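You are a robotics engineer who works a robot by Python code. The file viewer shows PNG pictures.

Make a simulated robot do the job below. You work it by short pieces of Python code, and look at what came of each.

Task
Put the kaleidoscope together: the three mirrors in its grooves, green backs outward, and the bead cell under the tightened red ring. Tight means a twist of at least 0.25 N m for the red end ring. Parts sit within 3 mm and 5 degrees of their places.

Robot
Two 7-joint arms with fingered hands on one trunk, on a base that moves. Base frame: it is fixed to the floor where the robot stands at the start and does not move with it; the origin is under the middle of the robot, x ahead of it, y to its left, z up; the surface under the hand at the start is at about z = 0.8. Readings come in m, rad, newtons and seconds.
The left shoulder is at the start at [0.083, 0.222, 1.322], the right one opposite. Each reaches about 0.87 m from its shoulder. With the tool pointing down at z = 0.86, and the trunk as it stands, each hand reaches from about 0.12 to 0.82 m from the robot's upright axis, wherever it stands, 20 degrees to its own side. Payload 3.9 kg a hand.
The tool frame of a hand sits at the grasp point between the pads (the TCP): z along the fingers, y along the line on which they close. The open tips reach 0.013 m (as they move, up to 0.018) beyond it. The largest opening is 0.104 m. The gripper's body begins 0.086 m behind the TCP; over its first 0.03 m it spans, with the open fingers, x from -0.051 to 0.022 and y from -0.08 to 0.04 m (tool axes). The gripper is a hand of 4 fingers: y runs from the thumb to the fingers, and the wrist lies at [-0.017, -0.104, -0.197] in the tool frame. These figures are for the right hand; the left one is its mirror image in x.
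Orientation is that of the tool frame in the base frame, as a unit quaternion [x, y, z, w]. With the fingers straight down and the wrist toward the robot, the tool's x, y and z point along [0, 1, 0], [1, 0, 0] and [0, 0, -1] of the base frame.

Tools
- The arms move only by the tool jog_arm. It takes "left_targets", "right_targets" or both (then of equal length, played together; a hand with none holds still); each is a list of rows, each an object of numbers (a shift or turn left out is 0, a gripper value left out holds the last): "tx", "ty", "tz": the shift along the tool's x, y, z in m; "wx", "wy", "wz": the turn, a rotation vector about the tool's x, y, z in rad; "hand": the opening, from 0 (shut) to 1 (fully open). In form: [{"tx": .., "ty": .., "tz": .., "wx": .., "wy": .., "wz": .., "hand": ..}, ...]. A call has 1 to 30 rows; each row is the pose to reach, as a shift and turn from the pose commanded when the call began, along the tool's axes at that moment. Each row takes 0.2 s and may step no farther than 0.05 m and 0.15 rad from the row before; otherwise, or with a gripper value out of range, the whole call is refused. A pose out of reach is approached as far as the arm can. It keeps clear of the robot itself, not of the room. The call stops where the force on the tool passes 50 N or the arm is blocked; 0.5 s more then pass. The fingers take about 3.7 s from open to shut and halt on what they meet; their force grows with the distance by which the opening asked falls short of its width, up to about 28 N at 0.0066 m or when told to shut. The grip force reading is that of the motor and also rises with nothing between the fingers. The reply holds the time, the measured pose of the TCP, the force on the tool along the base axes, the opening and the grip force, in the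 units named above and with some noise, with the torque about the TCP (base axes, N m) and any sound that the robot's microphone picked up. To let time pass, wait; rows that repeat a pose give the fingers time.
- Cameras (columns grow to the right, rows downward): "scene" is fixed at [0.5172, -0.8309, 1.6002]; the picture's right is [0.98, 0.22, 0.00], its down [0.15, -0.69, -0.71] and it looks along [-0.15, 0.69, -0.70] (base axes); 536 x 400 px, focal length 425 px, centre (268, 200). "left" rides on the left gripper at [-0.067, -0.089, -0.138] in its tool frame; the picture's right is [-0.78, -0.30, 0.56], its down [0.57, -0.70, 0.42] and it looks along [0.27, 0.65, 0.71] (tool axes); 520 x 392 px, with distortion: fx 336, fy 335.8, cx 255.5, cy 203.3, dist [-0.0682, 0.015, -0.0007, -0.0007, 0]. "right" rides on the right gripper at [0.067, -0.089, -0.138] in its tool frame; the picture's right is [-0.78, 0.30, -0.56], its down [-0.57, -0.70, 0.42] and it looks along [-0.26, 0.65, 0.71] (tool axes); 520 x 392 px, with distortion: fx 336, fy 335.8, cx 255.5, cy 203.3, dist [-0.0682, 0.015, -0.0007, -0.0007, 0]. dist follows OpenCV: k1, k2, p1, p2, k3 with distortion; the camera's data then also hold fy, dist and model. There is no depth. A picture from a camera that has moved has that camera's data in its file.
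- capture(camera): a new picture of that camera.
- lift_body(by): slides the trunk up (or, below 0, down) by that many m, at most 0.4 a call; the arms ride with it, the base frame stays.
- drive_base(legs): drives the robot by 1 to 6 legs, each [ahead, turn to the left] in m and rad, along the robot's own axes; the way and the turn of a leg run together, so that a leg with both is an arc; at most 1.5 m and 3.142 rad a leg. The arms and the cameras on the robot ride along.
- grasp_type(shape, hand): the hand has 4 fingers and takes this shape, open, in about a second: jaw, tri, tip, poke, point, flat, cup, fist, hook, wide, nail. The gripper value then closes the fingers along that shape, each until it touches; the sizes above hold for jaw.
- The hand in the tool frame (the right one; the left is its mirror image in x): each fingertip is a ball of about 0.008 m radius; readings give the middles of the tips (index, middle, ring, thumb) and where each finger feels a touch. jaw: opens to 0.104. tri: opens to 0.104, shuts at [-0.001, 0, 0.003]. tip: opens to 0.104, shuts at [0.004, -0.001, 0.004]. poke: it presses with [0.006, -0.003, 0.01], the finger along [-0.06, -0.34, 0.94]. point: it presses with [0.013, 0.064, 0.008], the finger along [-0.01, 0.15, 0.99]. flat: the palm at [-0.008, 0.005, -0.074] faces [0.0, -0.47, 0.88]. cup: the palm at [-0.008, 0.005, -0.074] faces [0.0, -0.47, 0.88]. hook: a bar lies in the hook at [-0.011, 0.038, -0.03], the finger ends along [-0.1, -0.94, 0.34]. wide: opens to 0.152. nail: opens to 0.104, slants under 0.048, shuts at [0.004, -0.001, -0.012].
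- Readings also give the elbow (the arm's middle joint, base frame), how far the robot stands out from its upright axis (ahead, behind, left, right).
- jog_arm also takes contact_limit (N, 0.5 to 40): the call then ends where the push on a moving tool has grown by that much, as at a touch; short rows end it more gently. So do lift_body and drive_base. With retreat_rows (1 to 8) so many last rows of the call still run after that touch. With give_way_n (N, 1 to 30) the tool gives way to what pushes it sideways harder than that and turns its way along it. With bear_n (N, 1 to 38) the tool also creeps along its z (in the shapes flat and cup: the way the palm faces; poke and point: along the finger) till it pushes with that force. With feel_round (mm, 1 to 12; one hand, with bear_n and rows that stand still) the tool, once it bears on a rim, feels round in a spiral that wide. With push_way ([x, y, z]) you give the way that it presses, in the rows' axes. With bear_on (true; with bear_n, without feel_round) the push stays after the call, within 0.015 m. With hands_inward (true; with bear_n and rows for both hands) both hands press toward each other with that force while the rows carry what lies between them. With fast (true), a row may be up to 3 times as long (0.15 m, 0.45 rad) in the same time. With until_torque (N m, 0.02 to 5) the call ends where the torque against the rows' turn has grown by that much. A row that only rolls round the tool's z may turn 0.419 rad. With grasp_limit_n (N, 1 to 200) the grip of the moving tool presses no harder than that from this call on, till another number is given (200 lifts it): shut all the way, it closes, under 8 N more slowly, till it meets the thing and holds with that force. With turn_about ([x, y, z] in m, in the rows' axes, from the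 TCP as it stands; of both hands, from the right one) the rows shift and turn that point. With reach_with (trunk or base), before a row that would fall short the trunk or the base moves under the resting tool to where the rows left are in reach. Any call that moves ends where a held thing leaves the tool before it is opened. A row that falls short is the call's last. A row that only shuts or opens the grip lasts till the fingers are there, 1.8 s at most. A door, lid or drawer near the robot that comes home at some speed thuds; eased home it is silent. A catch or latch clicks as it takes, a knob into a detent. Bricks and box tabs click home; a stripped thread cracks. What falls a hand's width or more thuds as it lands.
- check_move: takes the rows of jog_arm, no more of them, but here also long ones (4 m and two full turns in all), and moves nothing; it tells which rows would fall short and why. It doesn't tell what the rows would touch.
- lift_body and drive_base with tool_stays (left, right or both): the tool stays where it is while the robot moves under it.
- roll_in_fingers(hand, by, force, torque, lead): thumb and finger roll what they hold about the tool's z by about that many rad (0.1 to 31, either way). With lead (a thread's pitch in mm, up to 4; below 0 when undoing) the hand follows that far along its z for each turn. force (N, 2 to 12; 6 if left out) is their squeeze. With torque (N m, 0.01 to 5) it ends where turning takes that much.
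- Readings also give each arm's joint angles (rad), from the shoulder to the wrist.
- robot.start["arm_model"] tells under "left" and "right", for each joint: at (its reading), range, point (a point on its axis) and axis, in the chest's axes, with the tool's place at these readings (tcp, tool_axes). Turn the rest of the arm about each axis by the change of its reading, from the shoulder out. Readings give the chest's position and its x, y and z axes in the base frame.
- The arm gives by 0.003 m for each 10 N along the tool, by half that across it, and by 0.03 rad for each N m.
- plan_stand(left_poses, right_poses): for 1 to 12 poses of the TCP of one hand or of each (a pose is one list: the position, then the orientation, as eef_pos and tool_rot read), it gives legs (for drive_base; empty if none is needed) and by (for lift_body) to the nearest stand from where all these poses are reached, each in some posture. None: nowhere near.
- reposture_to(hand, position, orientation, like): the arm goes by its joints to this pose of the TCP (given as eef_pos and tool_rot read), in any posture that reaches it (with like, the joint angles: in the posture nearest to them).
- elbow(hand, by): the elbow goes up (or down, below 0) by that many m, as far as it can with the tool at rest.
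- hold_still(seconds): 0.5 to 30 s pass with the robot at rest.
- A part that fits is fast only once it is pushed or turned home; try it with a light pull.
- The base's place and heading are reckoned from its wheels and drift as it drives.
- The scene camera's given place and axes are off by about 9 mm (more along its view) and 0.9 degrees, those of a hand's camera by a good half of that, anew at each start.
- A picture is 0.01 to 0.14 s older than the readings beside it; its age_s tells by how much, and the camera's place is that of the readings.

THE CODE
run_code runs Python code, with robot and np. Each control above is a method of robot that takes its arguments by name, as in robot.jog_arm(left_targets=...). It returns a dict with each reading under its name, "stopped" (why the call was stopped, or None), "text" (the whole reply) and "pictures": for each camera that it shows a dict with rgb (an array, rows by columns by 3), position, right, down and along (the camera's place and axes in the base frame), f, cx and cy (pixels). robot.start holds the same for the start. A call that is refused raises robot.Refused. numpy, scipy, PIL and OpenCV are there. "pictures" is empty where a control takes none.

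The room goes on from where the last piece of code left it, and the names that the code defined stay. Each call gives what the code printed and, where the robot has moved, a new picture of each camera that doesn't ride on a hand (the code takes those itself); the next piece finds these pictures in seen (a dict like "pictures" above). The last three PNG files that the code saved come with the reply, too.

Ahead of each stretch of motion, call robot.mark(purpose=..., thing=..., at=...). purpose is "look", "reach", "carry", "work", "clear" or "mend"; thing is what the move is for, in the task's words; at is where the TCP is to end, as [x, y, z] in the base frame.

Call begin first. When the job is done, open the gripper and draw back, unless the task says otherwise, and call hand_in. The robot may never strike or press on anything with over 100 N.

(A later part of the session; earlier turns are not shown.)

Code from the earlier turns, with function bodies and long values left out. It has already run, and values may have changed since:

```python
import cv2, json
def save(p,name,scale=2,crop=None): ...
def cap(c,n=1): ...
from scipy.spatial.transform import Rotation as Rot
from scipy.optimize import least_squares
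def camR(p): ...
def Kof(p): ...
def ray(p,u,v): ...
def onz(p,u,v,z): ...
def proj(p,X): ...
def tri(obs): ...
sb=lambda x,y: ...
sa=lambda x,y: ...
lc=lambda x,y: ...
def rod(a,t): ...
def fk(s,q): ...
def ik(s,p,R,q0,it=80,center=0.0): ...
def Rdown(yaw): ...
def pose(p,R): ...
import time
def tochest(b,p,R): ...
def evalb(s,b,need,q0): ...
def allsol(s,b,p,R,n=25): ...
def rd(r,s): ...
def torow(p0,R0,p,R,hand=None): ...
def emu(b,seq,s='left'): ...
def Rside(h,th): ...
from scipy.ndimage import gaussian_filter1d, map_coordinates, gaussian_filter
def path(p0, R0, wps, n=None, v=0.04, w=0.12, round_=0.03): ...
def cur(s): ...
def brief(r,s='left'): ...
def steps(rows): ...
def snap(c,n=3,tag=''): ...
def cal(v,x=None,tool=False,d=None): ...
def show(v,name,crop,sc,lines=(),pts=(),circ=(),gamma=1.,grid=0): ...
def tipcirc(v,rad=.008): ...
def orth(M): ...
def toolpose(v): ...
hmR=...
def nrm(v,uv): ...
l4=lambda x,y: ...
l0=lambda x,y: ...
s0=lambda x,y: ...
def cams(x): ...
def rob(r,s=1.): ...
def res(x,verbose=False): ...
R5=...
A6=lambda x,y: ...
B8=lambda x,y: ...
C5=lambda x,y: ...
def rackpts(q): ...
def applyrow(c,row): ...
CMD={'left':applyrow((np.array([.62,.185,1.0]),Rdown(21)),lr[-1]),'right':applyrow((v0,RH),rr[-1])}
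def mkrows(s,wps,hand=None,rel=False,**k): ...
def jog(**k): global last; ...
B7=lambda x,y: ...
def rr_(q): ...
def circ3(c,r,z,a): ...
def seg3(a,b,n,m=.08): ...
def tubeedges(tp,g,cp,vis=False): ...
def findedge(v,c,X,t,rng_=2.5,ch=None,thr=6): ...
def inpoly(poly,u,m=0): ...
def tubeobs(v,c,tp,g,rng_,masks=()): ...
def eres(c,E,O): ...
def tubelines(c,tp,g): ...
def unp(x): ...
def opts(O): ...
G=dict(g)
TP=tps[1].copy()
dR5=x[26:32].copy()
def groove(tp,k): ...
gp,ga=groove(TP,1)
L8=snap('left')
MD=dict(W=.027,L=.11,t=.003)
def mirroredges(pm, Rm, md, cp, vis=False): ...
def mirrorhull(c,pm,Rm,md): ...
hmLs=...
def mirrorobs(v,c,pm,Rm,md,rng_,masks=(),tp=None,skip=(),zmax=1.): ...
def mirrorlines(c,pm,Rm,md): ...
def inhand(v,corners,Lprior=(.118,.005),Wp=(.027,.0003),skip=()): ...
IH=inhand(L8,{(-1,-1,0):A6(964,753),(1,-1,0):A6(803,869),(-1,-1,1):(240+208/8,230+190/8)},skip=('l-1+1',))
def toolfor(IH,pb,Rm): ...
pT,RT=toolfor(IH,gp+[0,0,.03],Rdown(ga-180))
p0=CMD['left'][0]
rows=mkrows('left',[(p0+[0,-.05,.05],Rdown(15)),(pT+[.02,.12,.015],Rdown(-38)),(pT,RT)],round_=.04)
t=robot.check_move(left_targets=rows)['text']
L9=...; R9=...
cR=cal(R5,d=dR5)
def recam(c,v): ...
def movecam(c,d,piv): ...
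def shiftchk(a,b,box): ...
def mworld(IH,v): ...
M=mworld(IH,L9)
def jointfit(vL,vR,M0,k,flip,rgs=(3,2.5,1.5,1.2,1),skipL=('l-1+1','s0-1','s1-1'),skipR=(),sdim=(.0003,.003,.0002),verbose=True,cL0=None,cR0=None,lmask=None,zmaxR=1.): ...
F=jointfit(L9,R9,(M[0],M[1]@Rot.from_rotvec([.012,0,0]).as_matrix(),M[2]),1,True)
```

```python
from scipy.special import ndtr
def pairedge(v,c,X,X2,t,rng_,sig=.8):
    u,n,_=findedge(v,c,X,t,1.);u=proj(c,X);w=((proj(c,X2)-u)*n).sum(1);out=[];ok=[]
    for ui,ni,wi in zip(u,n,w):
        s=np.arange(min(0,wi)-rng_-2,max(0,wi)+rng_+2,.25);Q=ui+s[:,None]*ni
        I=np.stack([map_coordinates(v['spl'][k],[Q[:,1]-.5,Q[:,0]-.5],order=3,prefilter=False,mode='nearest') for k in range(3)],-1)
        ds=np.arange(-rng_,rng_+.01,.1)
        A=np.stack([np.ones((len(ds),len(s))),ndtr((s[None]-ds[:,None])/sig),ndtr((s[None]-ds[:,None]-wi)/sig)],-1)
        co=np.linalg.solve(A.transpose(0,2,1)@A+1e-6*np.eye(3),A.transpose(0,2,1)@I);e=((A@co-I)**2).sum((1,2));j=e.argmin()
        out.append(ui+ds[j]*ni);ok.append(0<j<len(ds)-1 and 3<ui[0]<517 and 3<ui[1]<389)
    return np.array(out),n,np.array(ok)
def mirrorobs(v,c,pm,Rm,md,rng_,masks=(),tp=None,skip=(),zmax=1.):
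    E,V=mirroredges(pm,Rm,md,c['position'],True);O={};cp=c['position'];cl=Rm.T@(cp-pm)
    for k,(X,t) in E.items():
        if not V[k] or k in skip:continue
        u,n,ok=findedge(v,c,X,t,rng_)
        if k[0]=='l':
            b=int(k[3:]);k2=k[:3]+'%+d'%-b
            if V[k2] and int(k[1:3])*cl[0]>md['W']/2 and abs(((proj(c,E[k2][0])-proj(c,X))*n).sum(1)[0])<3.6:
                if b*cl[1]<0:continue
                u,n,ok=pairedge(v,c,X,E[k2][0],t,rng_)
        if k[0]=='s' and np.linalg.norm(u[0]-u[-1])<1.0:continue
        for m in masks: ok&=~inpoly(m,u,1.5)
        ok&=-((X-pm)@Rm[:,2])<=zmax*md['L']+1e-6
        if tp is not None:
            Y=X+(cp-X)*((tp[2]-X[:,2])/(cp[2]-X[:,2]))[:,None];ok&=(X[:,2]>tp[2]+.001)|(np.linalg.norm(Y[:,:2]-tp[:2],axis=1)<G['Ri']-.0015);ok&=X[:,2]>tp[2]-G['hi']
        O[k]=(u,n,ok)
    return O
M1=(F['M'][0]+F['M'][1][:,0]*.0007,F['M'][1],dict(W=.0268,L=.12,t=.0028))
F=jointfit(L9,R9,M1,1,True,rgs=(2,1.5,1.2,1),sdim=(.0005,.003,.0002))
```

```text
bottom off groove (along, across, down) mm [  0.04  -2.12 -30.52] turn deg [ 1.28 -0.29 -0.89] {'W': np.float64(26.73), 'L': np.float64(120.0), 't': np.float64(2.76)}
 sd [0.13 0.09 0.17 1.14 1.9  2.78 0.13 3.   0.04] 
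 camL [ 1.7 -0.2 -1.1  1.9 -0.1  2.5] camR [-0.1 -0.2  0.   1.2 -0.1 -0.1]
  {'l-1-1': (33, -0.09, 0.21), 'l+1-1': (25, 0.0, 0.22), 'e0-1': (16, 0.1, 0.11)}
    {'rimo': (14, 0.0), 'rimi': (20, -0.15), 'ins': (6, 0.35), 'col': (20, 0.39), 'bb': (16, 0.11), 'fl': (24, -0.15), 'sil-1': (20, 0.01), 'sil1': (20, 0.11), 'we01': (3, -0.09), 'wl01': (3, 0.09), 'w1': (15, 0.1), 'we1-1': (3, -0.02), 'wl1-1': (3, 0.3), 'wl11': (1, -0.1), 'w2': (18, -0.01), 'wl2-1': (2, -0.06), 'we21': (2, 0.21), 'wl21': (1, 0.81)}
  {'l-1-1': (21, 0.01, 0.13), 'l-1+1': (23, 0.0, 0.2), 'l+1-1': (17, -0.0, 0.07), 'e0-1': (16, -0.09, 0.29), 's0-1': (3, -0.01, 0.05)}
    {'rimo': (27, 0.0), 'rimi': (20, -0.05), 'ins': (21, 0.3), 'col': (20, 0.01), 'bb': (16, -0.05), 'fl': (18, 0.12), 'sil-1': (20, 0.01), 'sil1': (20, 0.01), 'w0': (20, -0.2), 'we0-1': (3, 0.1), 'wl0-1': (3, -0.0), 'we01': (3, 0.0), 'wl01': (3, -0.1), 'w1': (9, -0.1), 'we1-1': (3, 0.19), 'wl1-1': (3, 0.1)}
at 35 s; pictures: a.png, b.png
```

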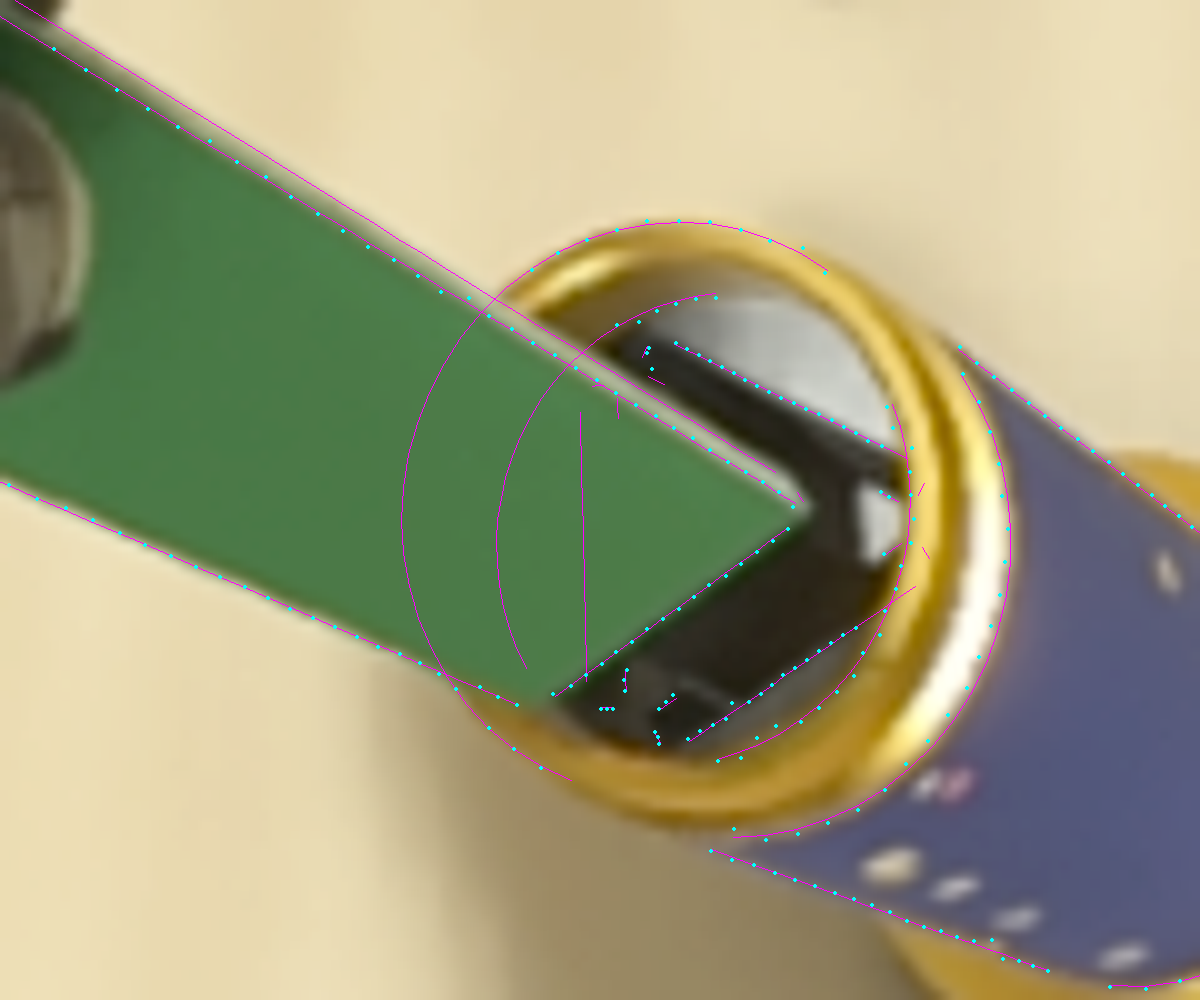

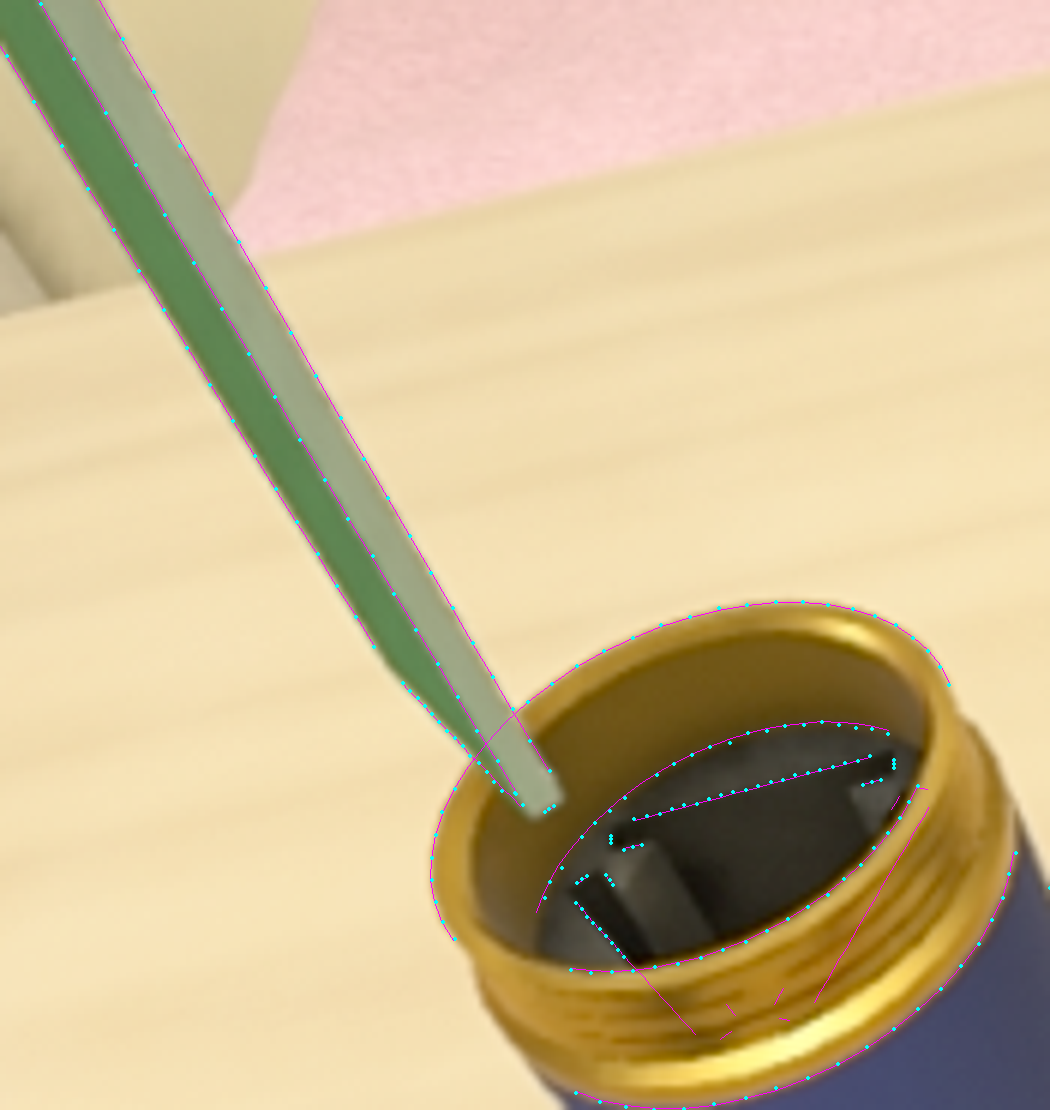

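```python
def alignrows(F,above,n=None,rot=1.,lat=(0,0),**k):
    p,R=cur('left');pm,Rm,_=F['M'];dR=Rot.from_rotvec(rot*Rot.from_matrix(F['Rg']@Rm.T).as_rotvec()).as_matrix()
    tgt=F['gp']+[0,0,above]+F['Rg'][:,:2]@np.array(lat)
    return mkrows('left',[(tgt+dR@(p-pm),dR@R)],rel=True,n=n,**k)
def refit(F,vprev,k,flip,**kw):
    vL=snap('left');vR=snap('right')
    p0,R0=toolpose(vprev);p1,R1=toolpose(vL);dR=R1@R0.T;pm,Rm,md=F['M']
    kw.setdefault('sdim',(.0001,.001,.0001))
    F2=jointfit(vL,vR,(p1+dR@(pm-p0),dR@Rm,md),k,flip,cL0=movecam(cal(vL),F.get('dL',F['x'][9:15]),TP[:3]),**kw);F2['dL']=F.get('dL',F['x'][9:15]);F2['v']=vL;F2['vR']=vR
    c=F2['cs'][0];ct=cal(vL,tool=True);Rw=camR(ct)@camR(c).T
    print(' in hand',(1e3*(ct['position']+Rw@(F2['M'][0]-c['position']))).round(2),np.degrees(Rot.from_matrix(Rw@F2['M'][1]).as_rotvec()).round(2))
    return F2
c=F['cs'][0];ct=cal(L9,tool=True);Rw=camR(ct)@camR(c).T
print(' in hand',(1e3*(ct['position']+Rw@(F['M'][0]-c['position']))).round(2),np.degrees(Rot.from_matrix(Rw@F['M'][1]).as_rotvec()).round(2))
jog(left_targets=alignrows(F,.0035,n=5))
F=refit(F,L9,1,True)
```

```text
in hand [  2.97  -4.86 113.57] [ 2.49 -0.27 -5.55]
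t 36.8 left [ 0.5666 -0.4213  1.0432] yaw -53.03 z [ 0.035 -0.03  -0.999] F [0.2, 0.2, -0.2] T [-0.01, 0.01, -0.02] open 0.0001 grip 15.2 
   q [0.374, 0.667, -0.525, 2.096, 0.545, -1.314, 0.415] tips [[-0.0073, 0.007, 0.0044], [0.0111, 0.0057, 0.0047], [0.03, -0.004, -0.0651], [-0.0005, -0.0067, 0.0031]] chest [0.0121, -0.2757, 1.3206]
   >> left_touch: [[-0.0073, 0.0024, 0.0025], [0.0108, -0.0002, 0.005], -, [0.0009, -0.0016, 0.0033]]
   >> left joints allow a turn about the tool's z of: [3.665, -1.571]
   err mm [ 1.5  0.8 -0.8] mrad [ 4.3 -1.6 -0.3]
bottom off groove (along, across, down) mm [ 0.36  2.32 -1.87] turn deg [ 0.92 -1.57  0.61] {'W': np.float64(27.11), 'L': np.float64(120.0), 't': np.float64(2.73)}
 sd [0.13 0.09 0.36 1.09 2.09 2.58 0.08 1.   0.08] 
 camL [-0.4 -0.5 -1.3 -1.5  5.3 -9.3] camR [-0.  -0.2  0.   1.2  0.   2.1]
  {'l-1-1': (30, -0.28, 0.18), 'l+1-1': (23, 0.32, 0.17), 'e0-1': (8, -0.04, 0.47)}
    {'rimo': (17, 0.22), 'rimi': (17, 0.01), 'ins': (5, 0.81), 'col': (14, 0.11), 'bb': (16, -0.0), 'fl': (24, -0.09), 'sil-1': (19, 0.21), 'sil1': (20, -0.1), 'w1': (10, 0.19), 'w2': (17, -0.0)}
  {'l-1-1': (30, 0.02, 0.3), 'l-1+1': (3, 0.27, 0.28), 'l+1-1': (28, -0.1, 0.14), 'e0-1': (6, 0.47, 0.42)}
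    {'rimo': (26, 0.01), 'rimi': (17, -0.0), 'ins': (13, 0.01), 'col': (20, 0.0), 'bb': (16, -0.05), 'fl': (18, 0.1), 'sil-1': (20, 0.1), 'sil1': (20, -0.01), 'w0': (16, -0.1), 'we0-1': (3, 0.0), 'wl0-1': (3, -0.09), 'w1': (8, -0.6)}
 in hand [  1.21  -4.45 112.77] [ 3.26 -1.85 -5.54]
at 37 s; pictures: scene, a.png, b.png
```

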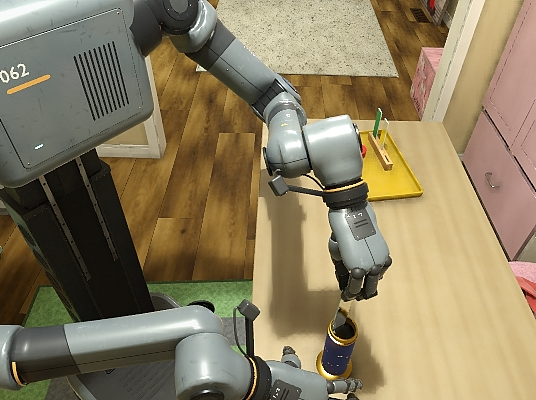

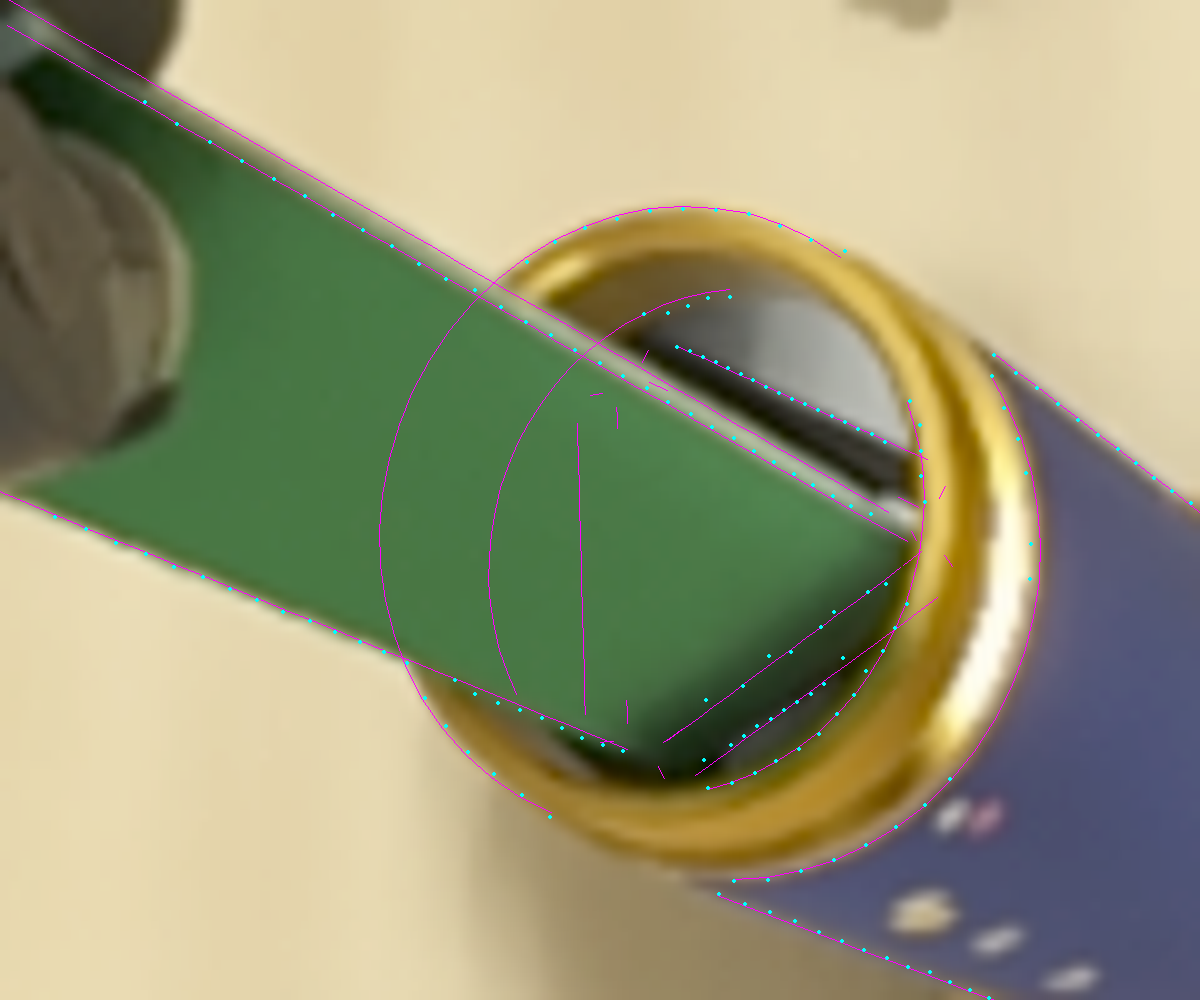

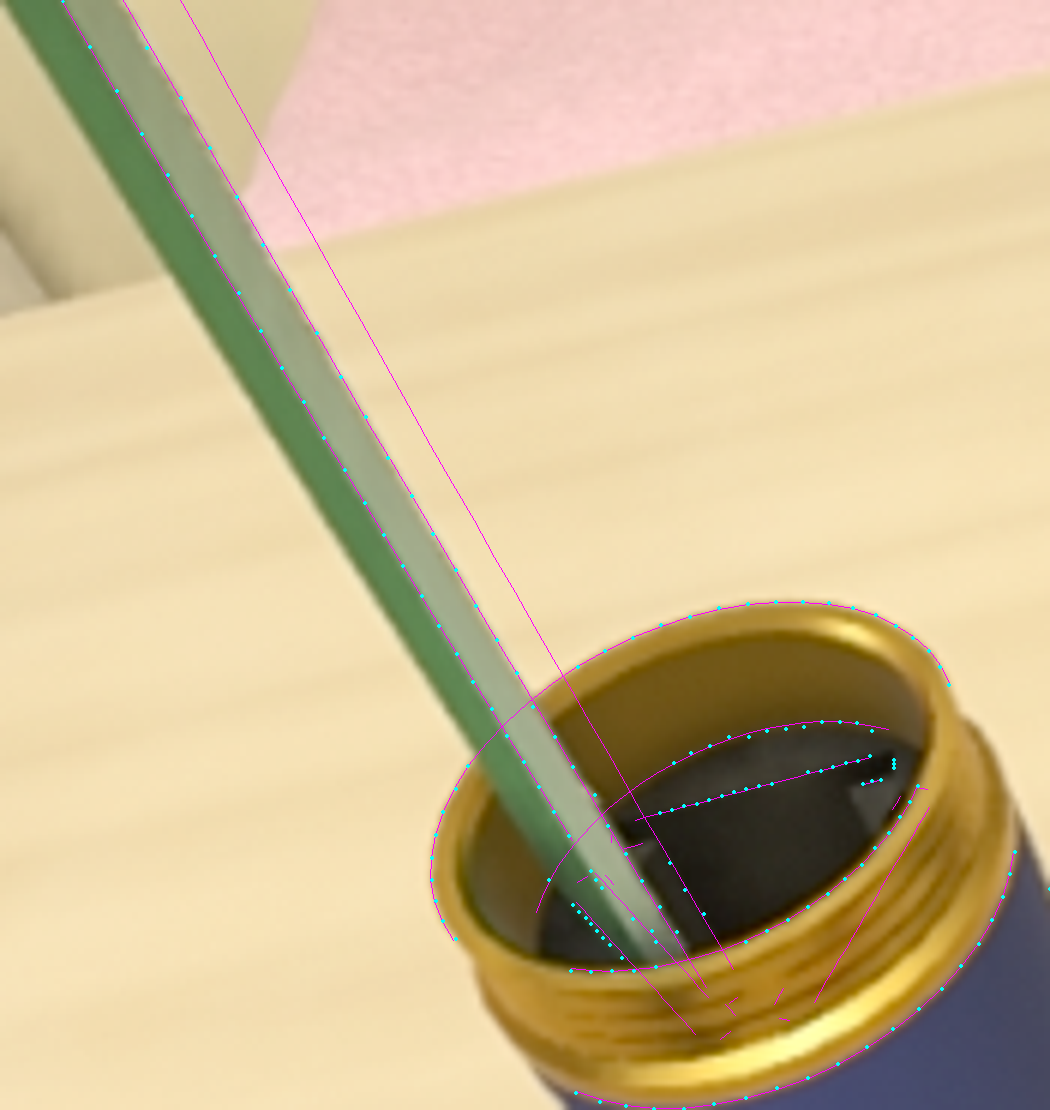

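```python
def coarse(vR,M,c=None,span=.005):
    c=c or cR;pm,Rm,md=M
    im=gaussian_filter(vR['rgb'].astype(float),(.8,.8,0));gm=np.minimum(np.sqrt((np.gradient(im,axis=0)**2+np.gradient(im,axis=1)**2).sum(2)),35)
    d=pm-c['position'];lat=np.cross(d,[0,0,1.]);lat/=np.linalg.norm(lat);ax=np.cross([0,0,1.],lat)
    E,V=mirroredges(pm,Rm,md,c['position'],True);X=np.concatenate([E[k][0] for k in E if V[k] and k[0]=='l']);X=X[(X[:,2]>TP[2]+.003)&(X[:,2]<min(1.02,pm[2]+.09))];best=(-1,0,0)
    for a in np.arange(-span,span,.0003):
        for b in np.arange(-.06,.06,.005):
            u=proj(c,X+lat*(a+b*(X[:,2]-pm[2]))[:,None]);s=map_coordinates(gm,[u[:,1]-.5,u[:,0]-.5],order=1,mode='nearest').mean()
            if s>best[0]:best=(s,a,b)
    print('coarse',np.round(best,4));return pm+lat*best[1],Rot.from_rotvec(ax*best[2]).as_matrix()@Rm,md
def ihrep(F,vL):
    c=F['cs'][0];ct=cal(vL,tool=True);Rw=camR(ct)@camR(c).T
    print(' in hand',(1e3*(ct['position']+Rw@(F['M'][0]-c['position']))).round(2),np.degrees(Rot.from_matrix(Rw@F['M'][1]).as_rotvec()).round(2))
MD=dict(W=.0268,L=.12,t=.0028)
vL,vR=F['v'],F['vR']
M0=coarse(vR,(F['gp']+[0,0,.003],F['Rg'],MD))
F=jointfit(vL,vR,M0,1,True,rgs=(2,1.5,1.2,1),sdim=(.0002,.001,.0001),skipL=('l-1+1','s0-1','s1-1','e0-1'));F['v'],F['vR']=vL,vR;ihrep(F,vL)
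a=np.concatenate([v['rgb'][240:335,250:365] for v in (L8,L9,vL)],1);save(a,'c.png',4)
```

```text
coarse [33.4915 -0.0008  0.01  ]
bottom off groove (along, across, down) mm [-1.66 -0.94 -2.09] turn deg [ 0.98 -1.81 -0.2 ] {'W': np.float64(26.71), 'L': np.float64(120.0), 't': np.float64(2.79)}
 sd [0.13 0.08 0.77 1.03 1.99 2.7  0.12 1.   0.04] 
 camL [ 0.6 -0.4 -0.8 -1.3  2.9  0.7] camR [-0.1 -0.2  0.   1.2  0.  -0.1]
  {'l-1-1': (30, -0.01, 0.2), 'l+1-1': (26, -0.02, 0.24)}
    {'rimo': (17, 0.01), 'rimi': (12, -0.11), 'ins': (5, 0.61), 'col': (14, 0.04), 'bb': (16, 0.1), 'fl': (24, -0.09), 'sil-1': (20, 0.0), 'sil1': (20, 0.0), 'w2': (17, -0.09)}
  {'l-1-1': (27, -0.0, 0.1), 'l-1+1': (29, -0.09, 0.27), 'l+1-1': (27, -0.0, 0.18), 'e0-1': (7, -0.06, 0.35)}
    {'rimo': (26, 0.01), 'rimi': (16, -0.0), 'ins': (12, 0.01), 'col': (20, -0.0), 'bb': (16, -0.0), 'fl': (18, 0.1), 'sil-1': (20, 0.1), 'sil1': (20, -0.0), 'w0': (18, -0.09), 'we0-1': (3, 0.1), 'wl0-1': (3, 0.01), 'wl01': (1, -0.01)}
 in hand [ -0.76  -6.95 114.06] [ 3.47 -2.13 -5.93]
at 37 s; pictures: a.png, b.png, c.png
```

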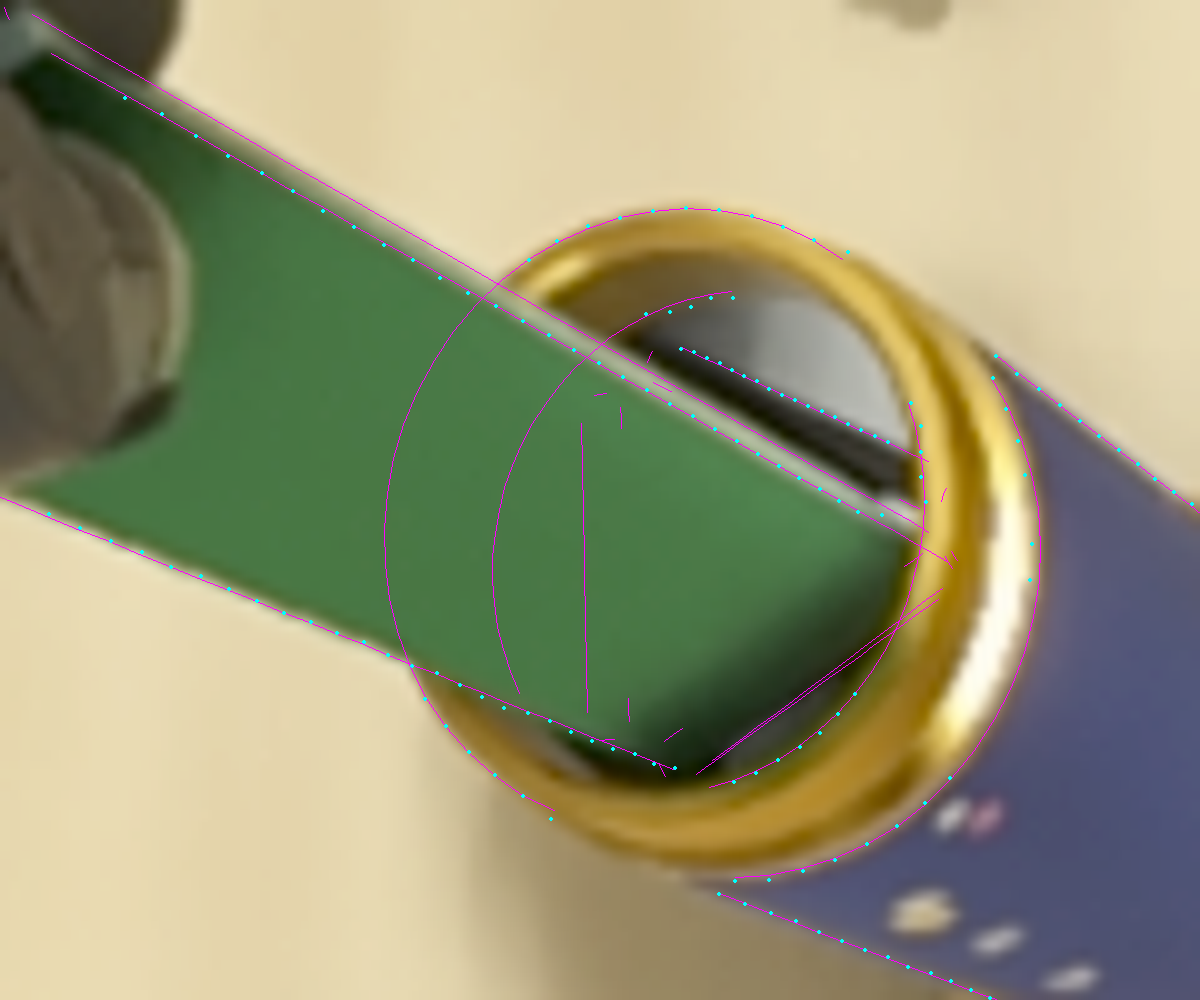

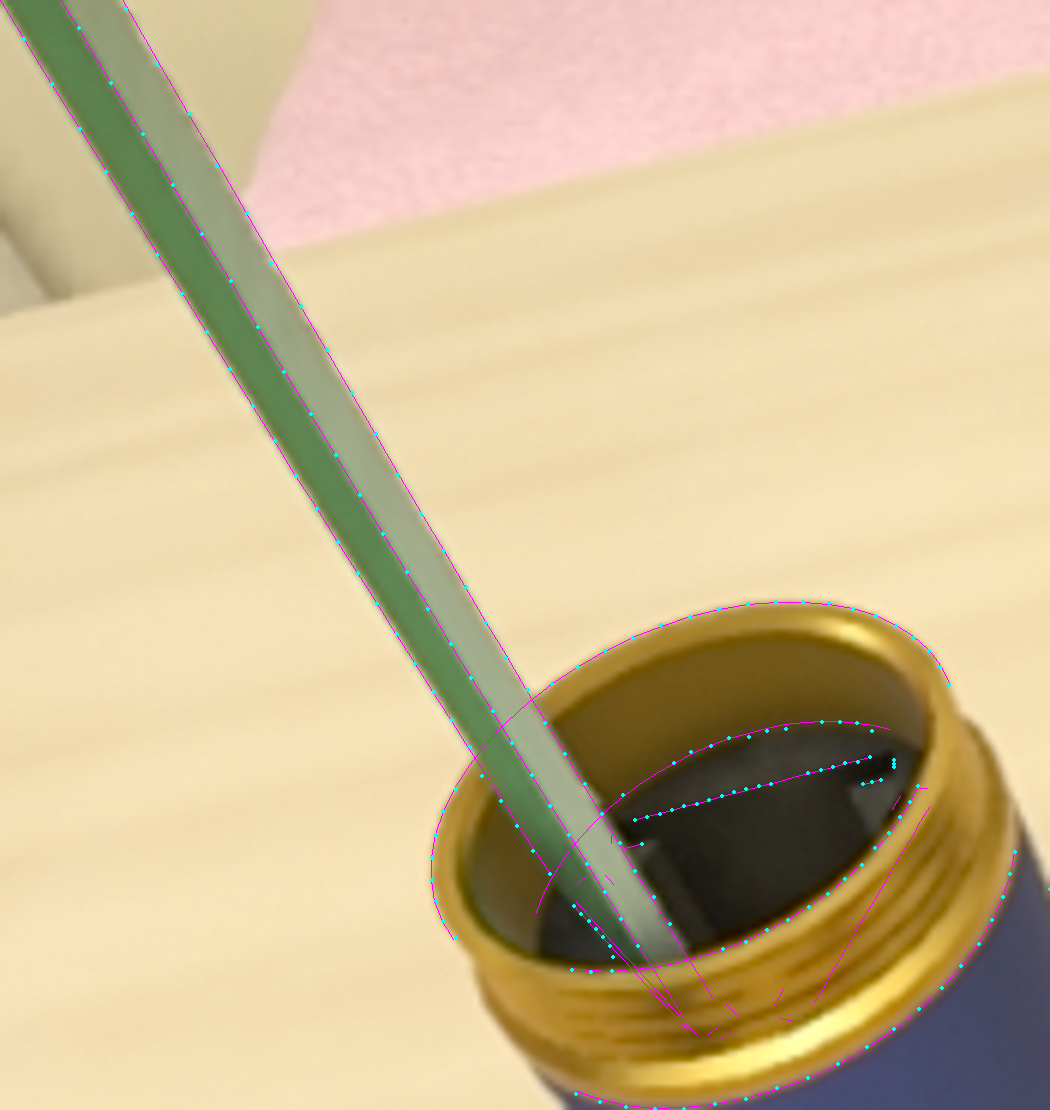

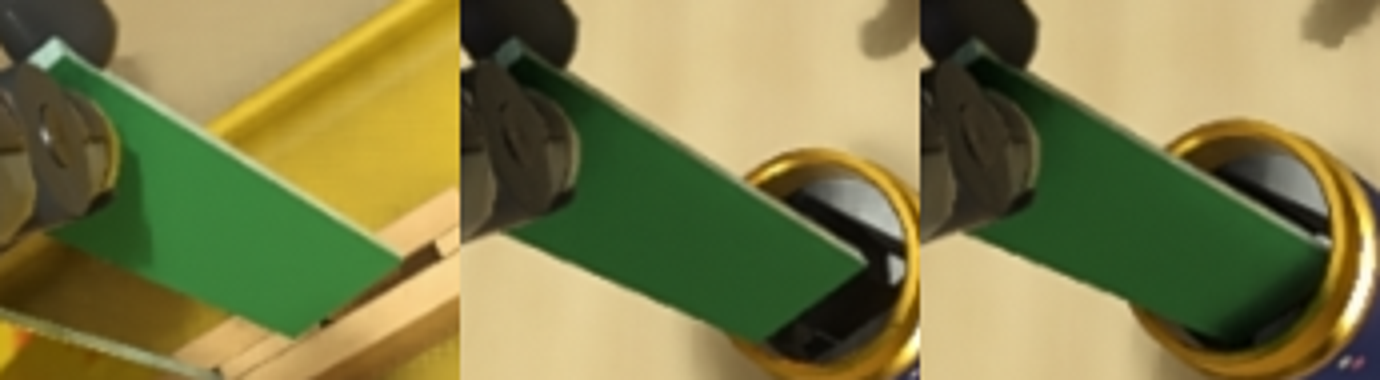

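```python
SKL=('l-1+1','s0-1','s1-1','e0-1')
def refit(F,k,flip,**kw):
    vprev=F['v'];vL=snap('left');vR=snap('right')
    p0,R0=toolpose(vprev);p1,R1=toolpose(vL);dR=R1@R0.T;pm,Rm,md=F['M']
    kw.setdefault('sdim',(.0001,.001,.0001));kw.setdefault('skipL',SKL);kw.setdefault('rgs',(2.5,2,1.5,1.2,1));kw.setdefault('verbose',False)
    M0=(p1+dR@(pm-p0),dR@Rm,MD);print('rigid prediction',(1e3*F['Rg'].T@(M0[0]-F['gp'])).round(2))
    F2=jointfit(vL,vR,coarse(vR,M0),k,flip,**kw);F2['v']=vL;F2['vR']=vR;ihrep(F2,vL)
    return F2
time.sleep(1)
Fa=F;F=refit(F,1,True)
a=np.concatenate([(255*(v['rgb'][205:305,225:300]/255.)**.55).astype(np.uint8) for v in (L8,L9,F['v'])],1);save(a,'c.png',7)
show(F['v'],'a.png',(310,280,375,345),14,gamma=.4);show(F['vR'],'b.png',(75,195,135,255),14,gamma=.4)
```

```text
rigid prediction [-1.66 -0.94 -2.09]
coarse [34.1225 -0.0002 -0.    ]
bottom off groove (along, across, down) mm [-1.67 -0.92 -2.14] turn deg [ 0.97 -1.82 -0.17] {'W': np.float64(26.76), 'L': np.float64(120.0), 't': np.float64(2.79)}
 in hand [ -0.73  -6.89 114.16] [ 3.48 -2.15 -5.87]
at 37 s; pictures: c.png, a.png, b.png
```

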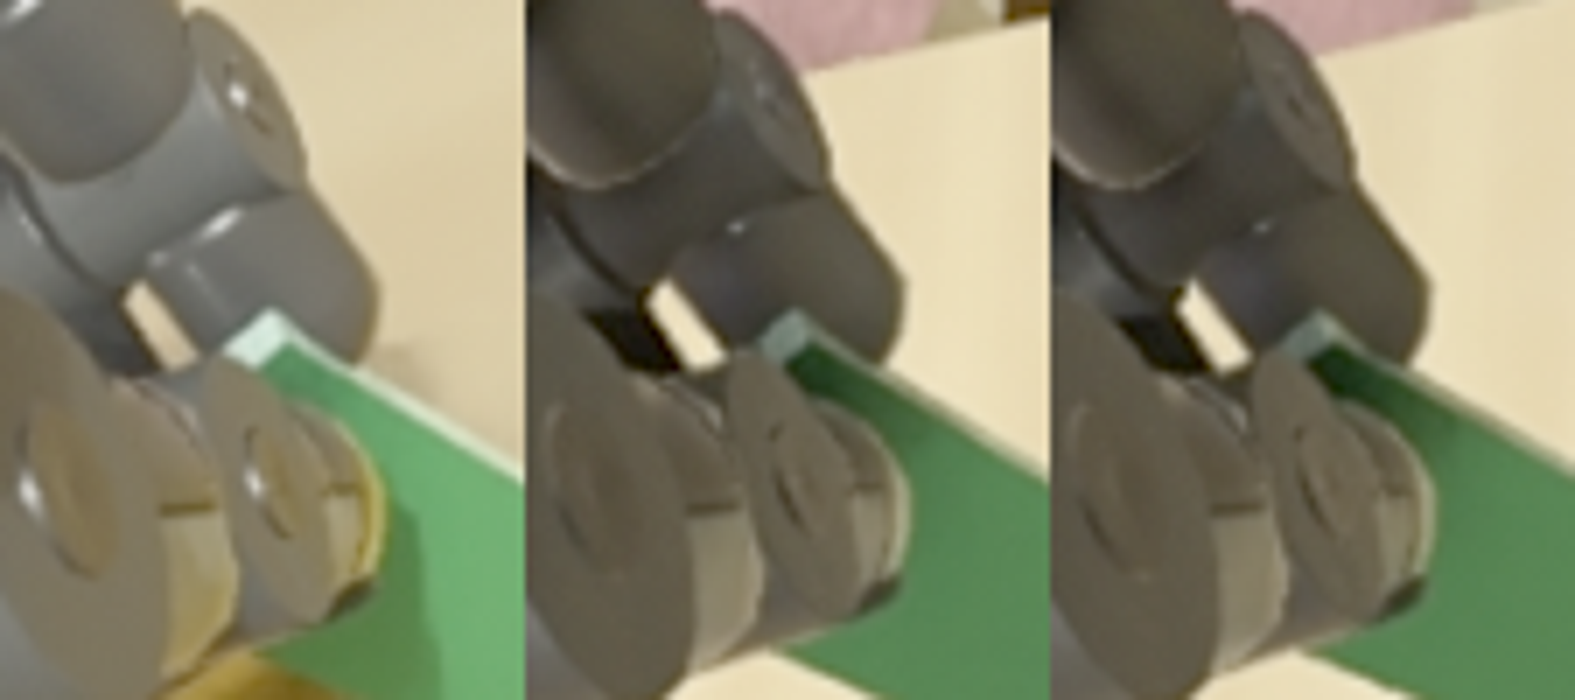

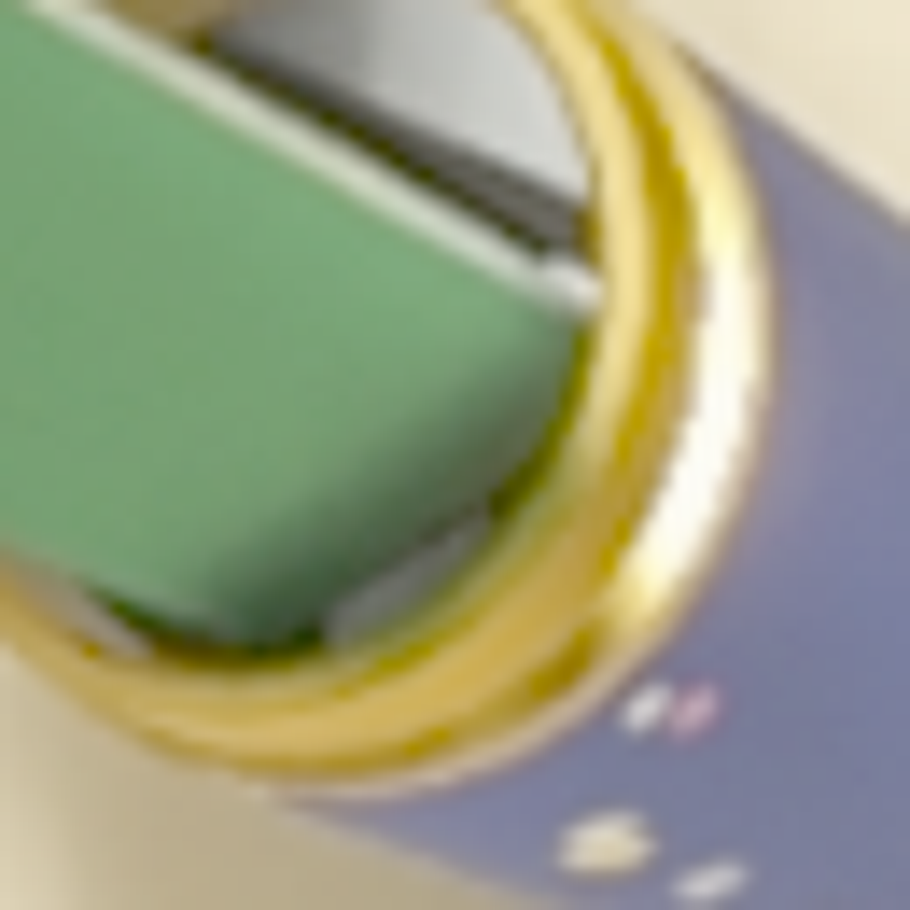

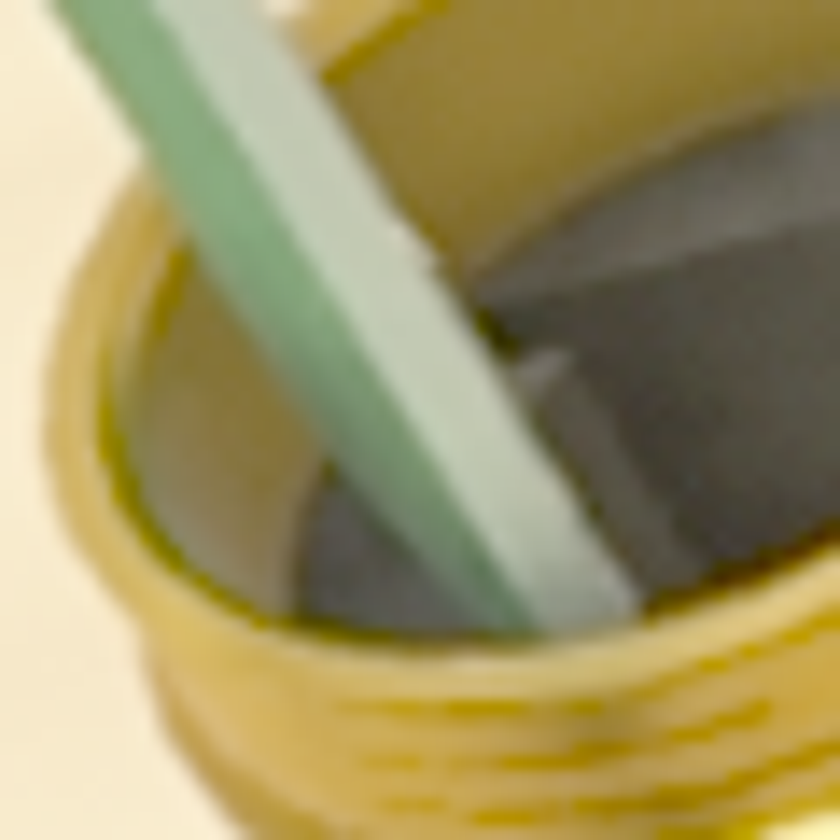

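```python
jog(left_targets=alignrows(F,.0017,n=1,rot=0))
F=refit(F,1,True)
```

```text
t 37.3 left [ 0.5662 -0.4214  1.0434] yaw -53.03 z [ 0.035 -0.03  -0.999] F [0.5, 0.0, 0.0] T [0.0, 0.0, 0.03] open 0.0001 grip 15.2 
   q [0.375, 0.667, -0.525, 2.091, 0.548, -1.311, 0.412] tips [[-0.0073, 0.007, 0.0044], [0.0111, 0.0057, 0.0047], [0.03, -0.004, -0.0651], [-0.0005, -0.0067, 0.0031]] chest [0.0122, -0.2757, 1.3206]
   >> left_touch: [[-0.0083, 0.0026, 0.0033], [0.0105, -0.0001, 0.0054], -, [0.0015, -0.0021, 0.0029]]
   >> left joints allow a turn about the tool's z of: [3.665, -1.571]
   err mm [-0.8  0.3 -0.1] mrad [ 4.3 -1.6 -0.3]
rigid prediction [-2.03 -1.12 -2.34]
coarse [33.7942  0.0007 -0.    ]
bottom off groove (along, across, down) mm [-0.38  0.12 -1.32] turn deg [ 0.94 -1.8  -0.11] {'W': np.float64(26.75), 'L': np.float64(120.0), 't': np.float64(2.8)}
 in hand [ -0.71  -6.9  114.5 ] [ 3.42 -2.09 -5.76]
at 37 s; pictures: scene, a.png, b.png
```

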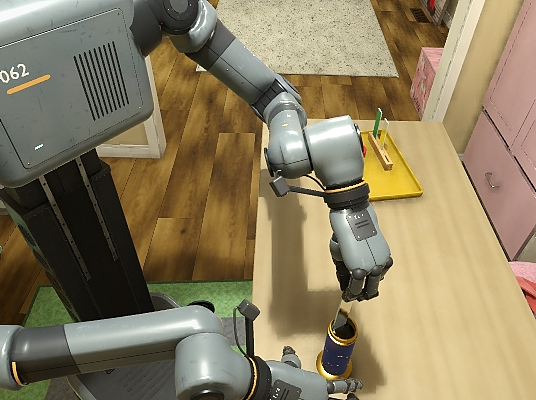

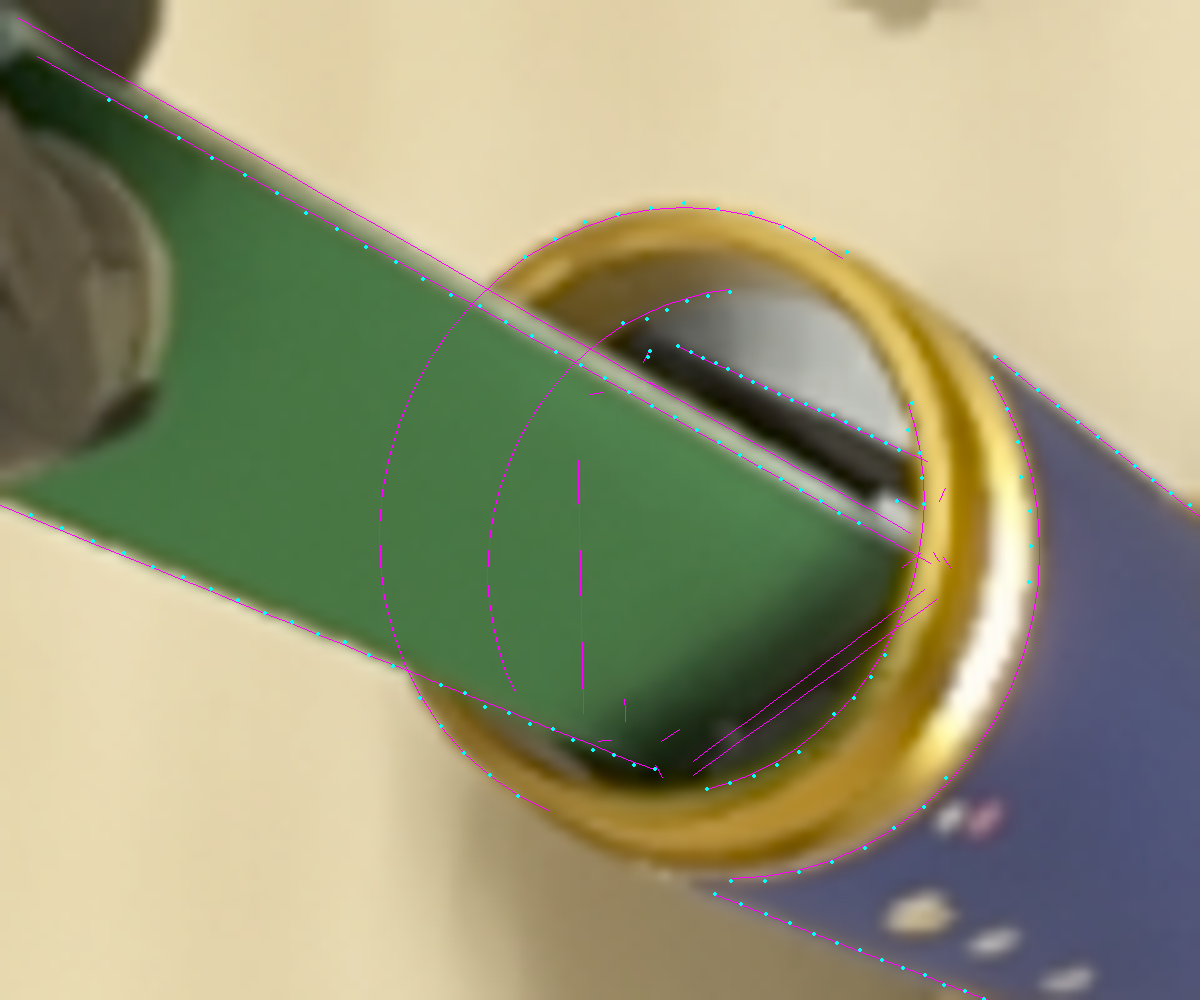

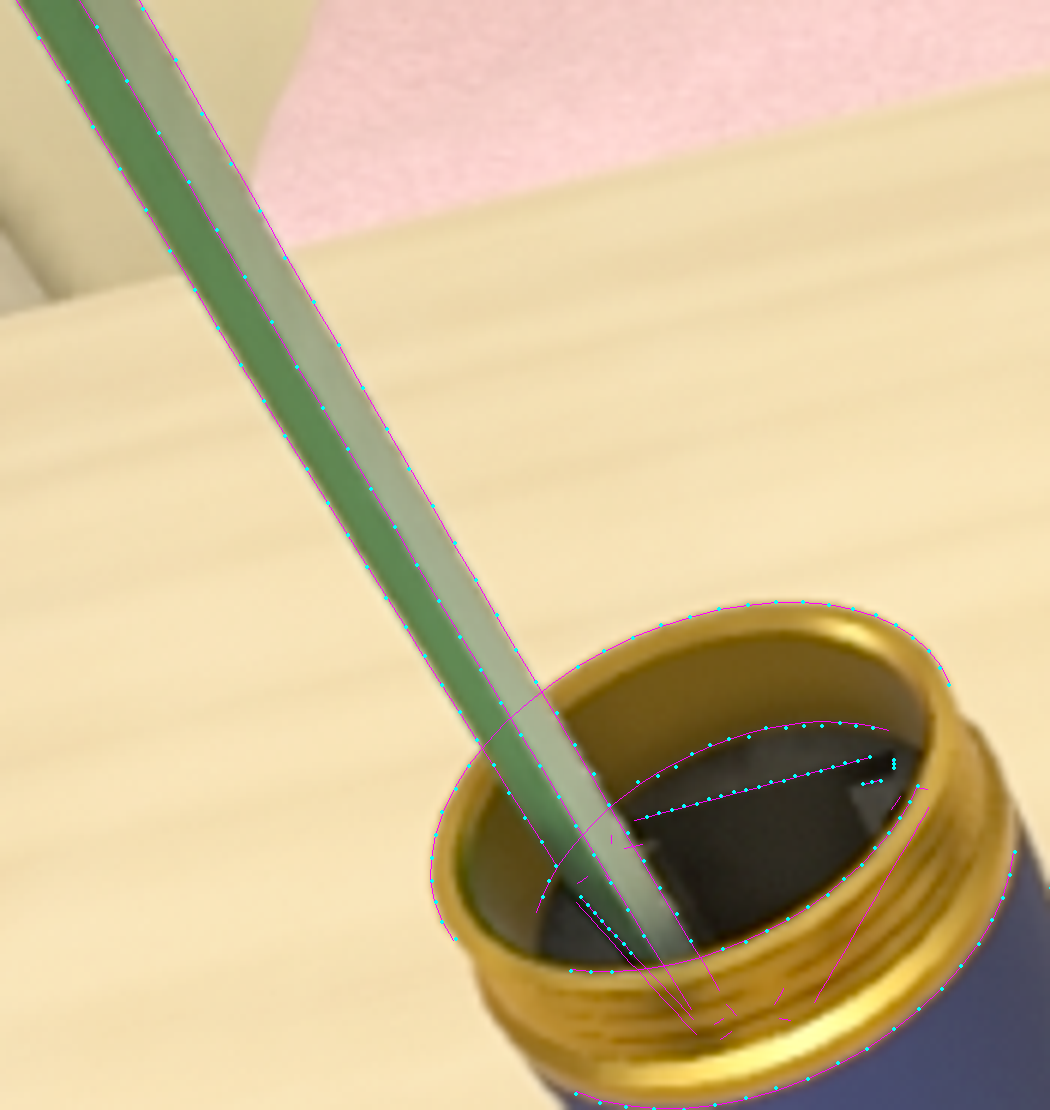

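```python
def wrows(s,ds,hand=None):
    p,R=cur(s);return [torow(p,R,p+np.array(d),R,hand) for d in ds]
lat=-F['Rg'][:,:2]@F['off'][:2]
jog(left_targets=wrows('left',[lat+[0,0,-z] for z in (.001,.0025,.0045,.007,.011)]),contact_limit=2.0)
F=refit(F,1,True,skipR=('e0-1','e0+1'))
```

```text
t 38.8 left [ 0.5665 -0.4206  1.0332] yaw -53.03 z [ 0.035 -0.03  -0.999] F [0.8, -0.8, 0.2] T [-0.03, 0.03, 0.05] open 0.0001 grip 14.9 
   q [0.356, 0.663, -0.536, 2.079, 0.529, -1.285, 0.408] tips [[-0.0073, 0.007, 0.0044], [0.0117, 0.0048, 0.004], [0.03, -0.004, -0.0651], [-0.0005, -0.0067, 0.0031]] chest [0.0121, -0.2758, 1.3206]
   >> left_touch: [[-0.009, 0.0019, 0.0034], [0.0109, 0.0004, 0.0042], -, [0.001, -0.0019, 0.0033]]
   >> left joints allow a turn about the tool's z of: [3.665, -1.571]
   err mm [-0.7  0.8  0.7] mrad [ 4.3 -1.6 -0.3]
rigid prediction [ 0.38 -0.26  8.88]
coarse [34.1126  0.0001 -0.005 ]
bottom off groove (along, across, down) mm [ 0.01 -0.36  8.86] turn deg [ 0.73 -1.46 -0.45] {'W': np.float64(26.76), 'L': np.float64(120.0), 't': np.float64(2.79)}
 in hand [ -0.03  -6.5  113.05] [ 3.24 -1.76 -6.19]
at 39 s; pictures: scene, a.png, b.png
```

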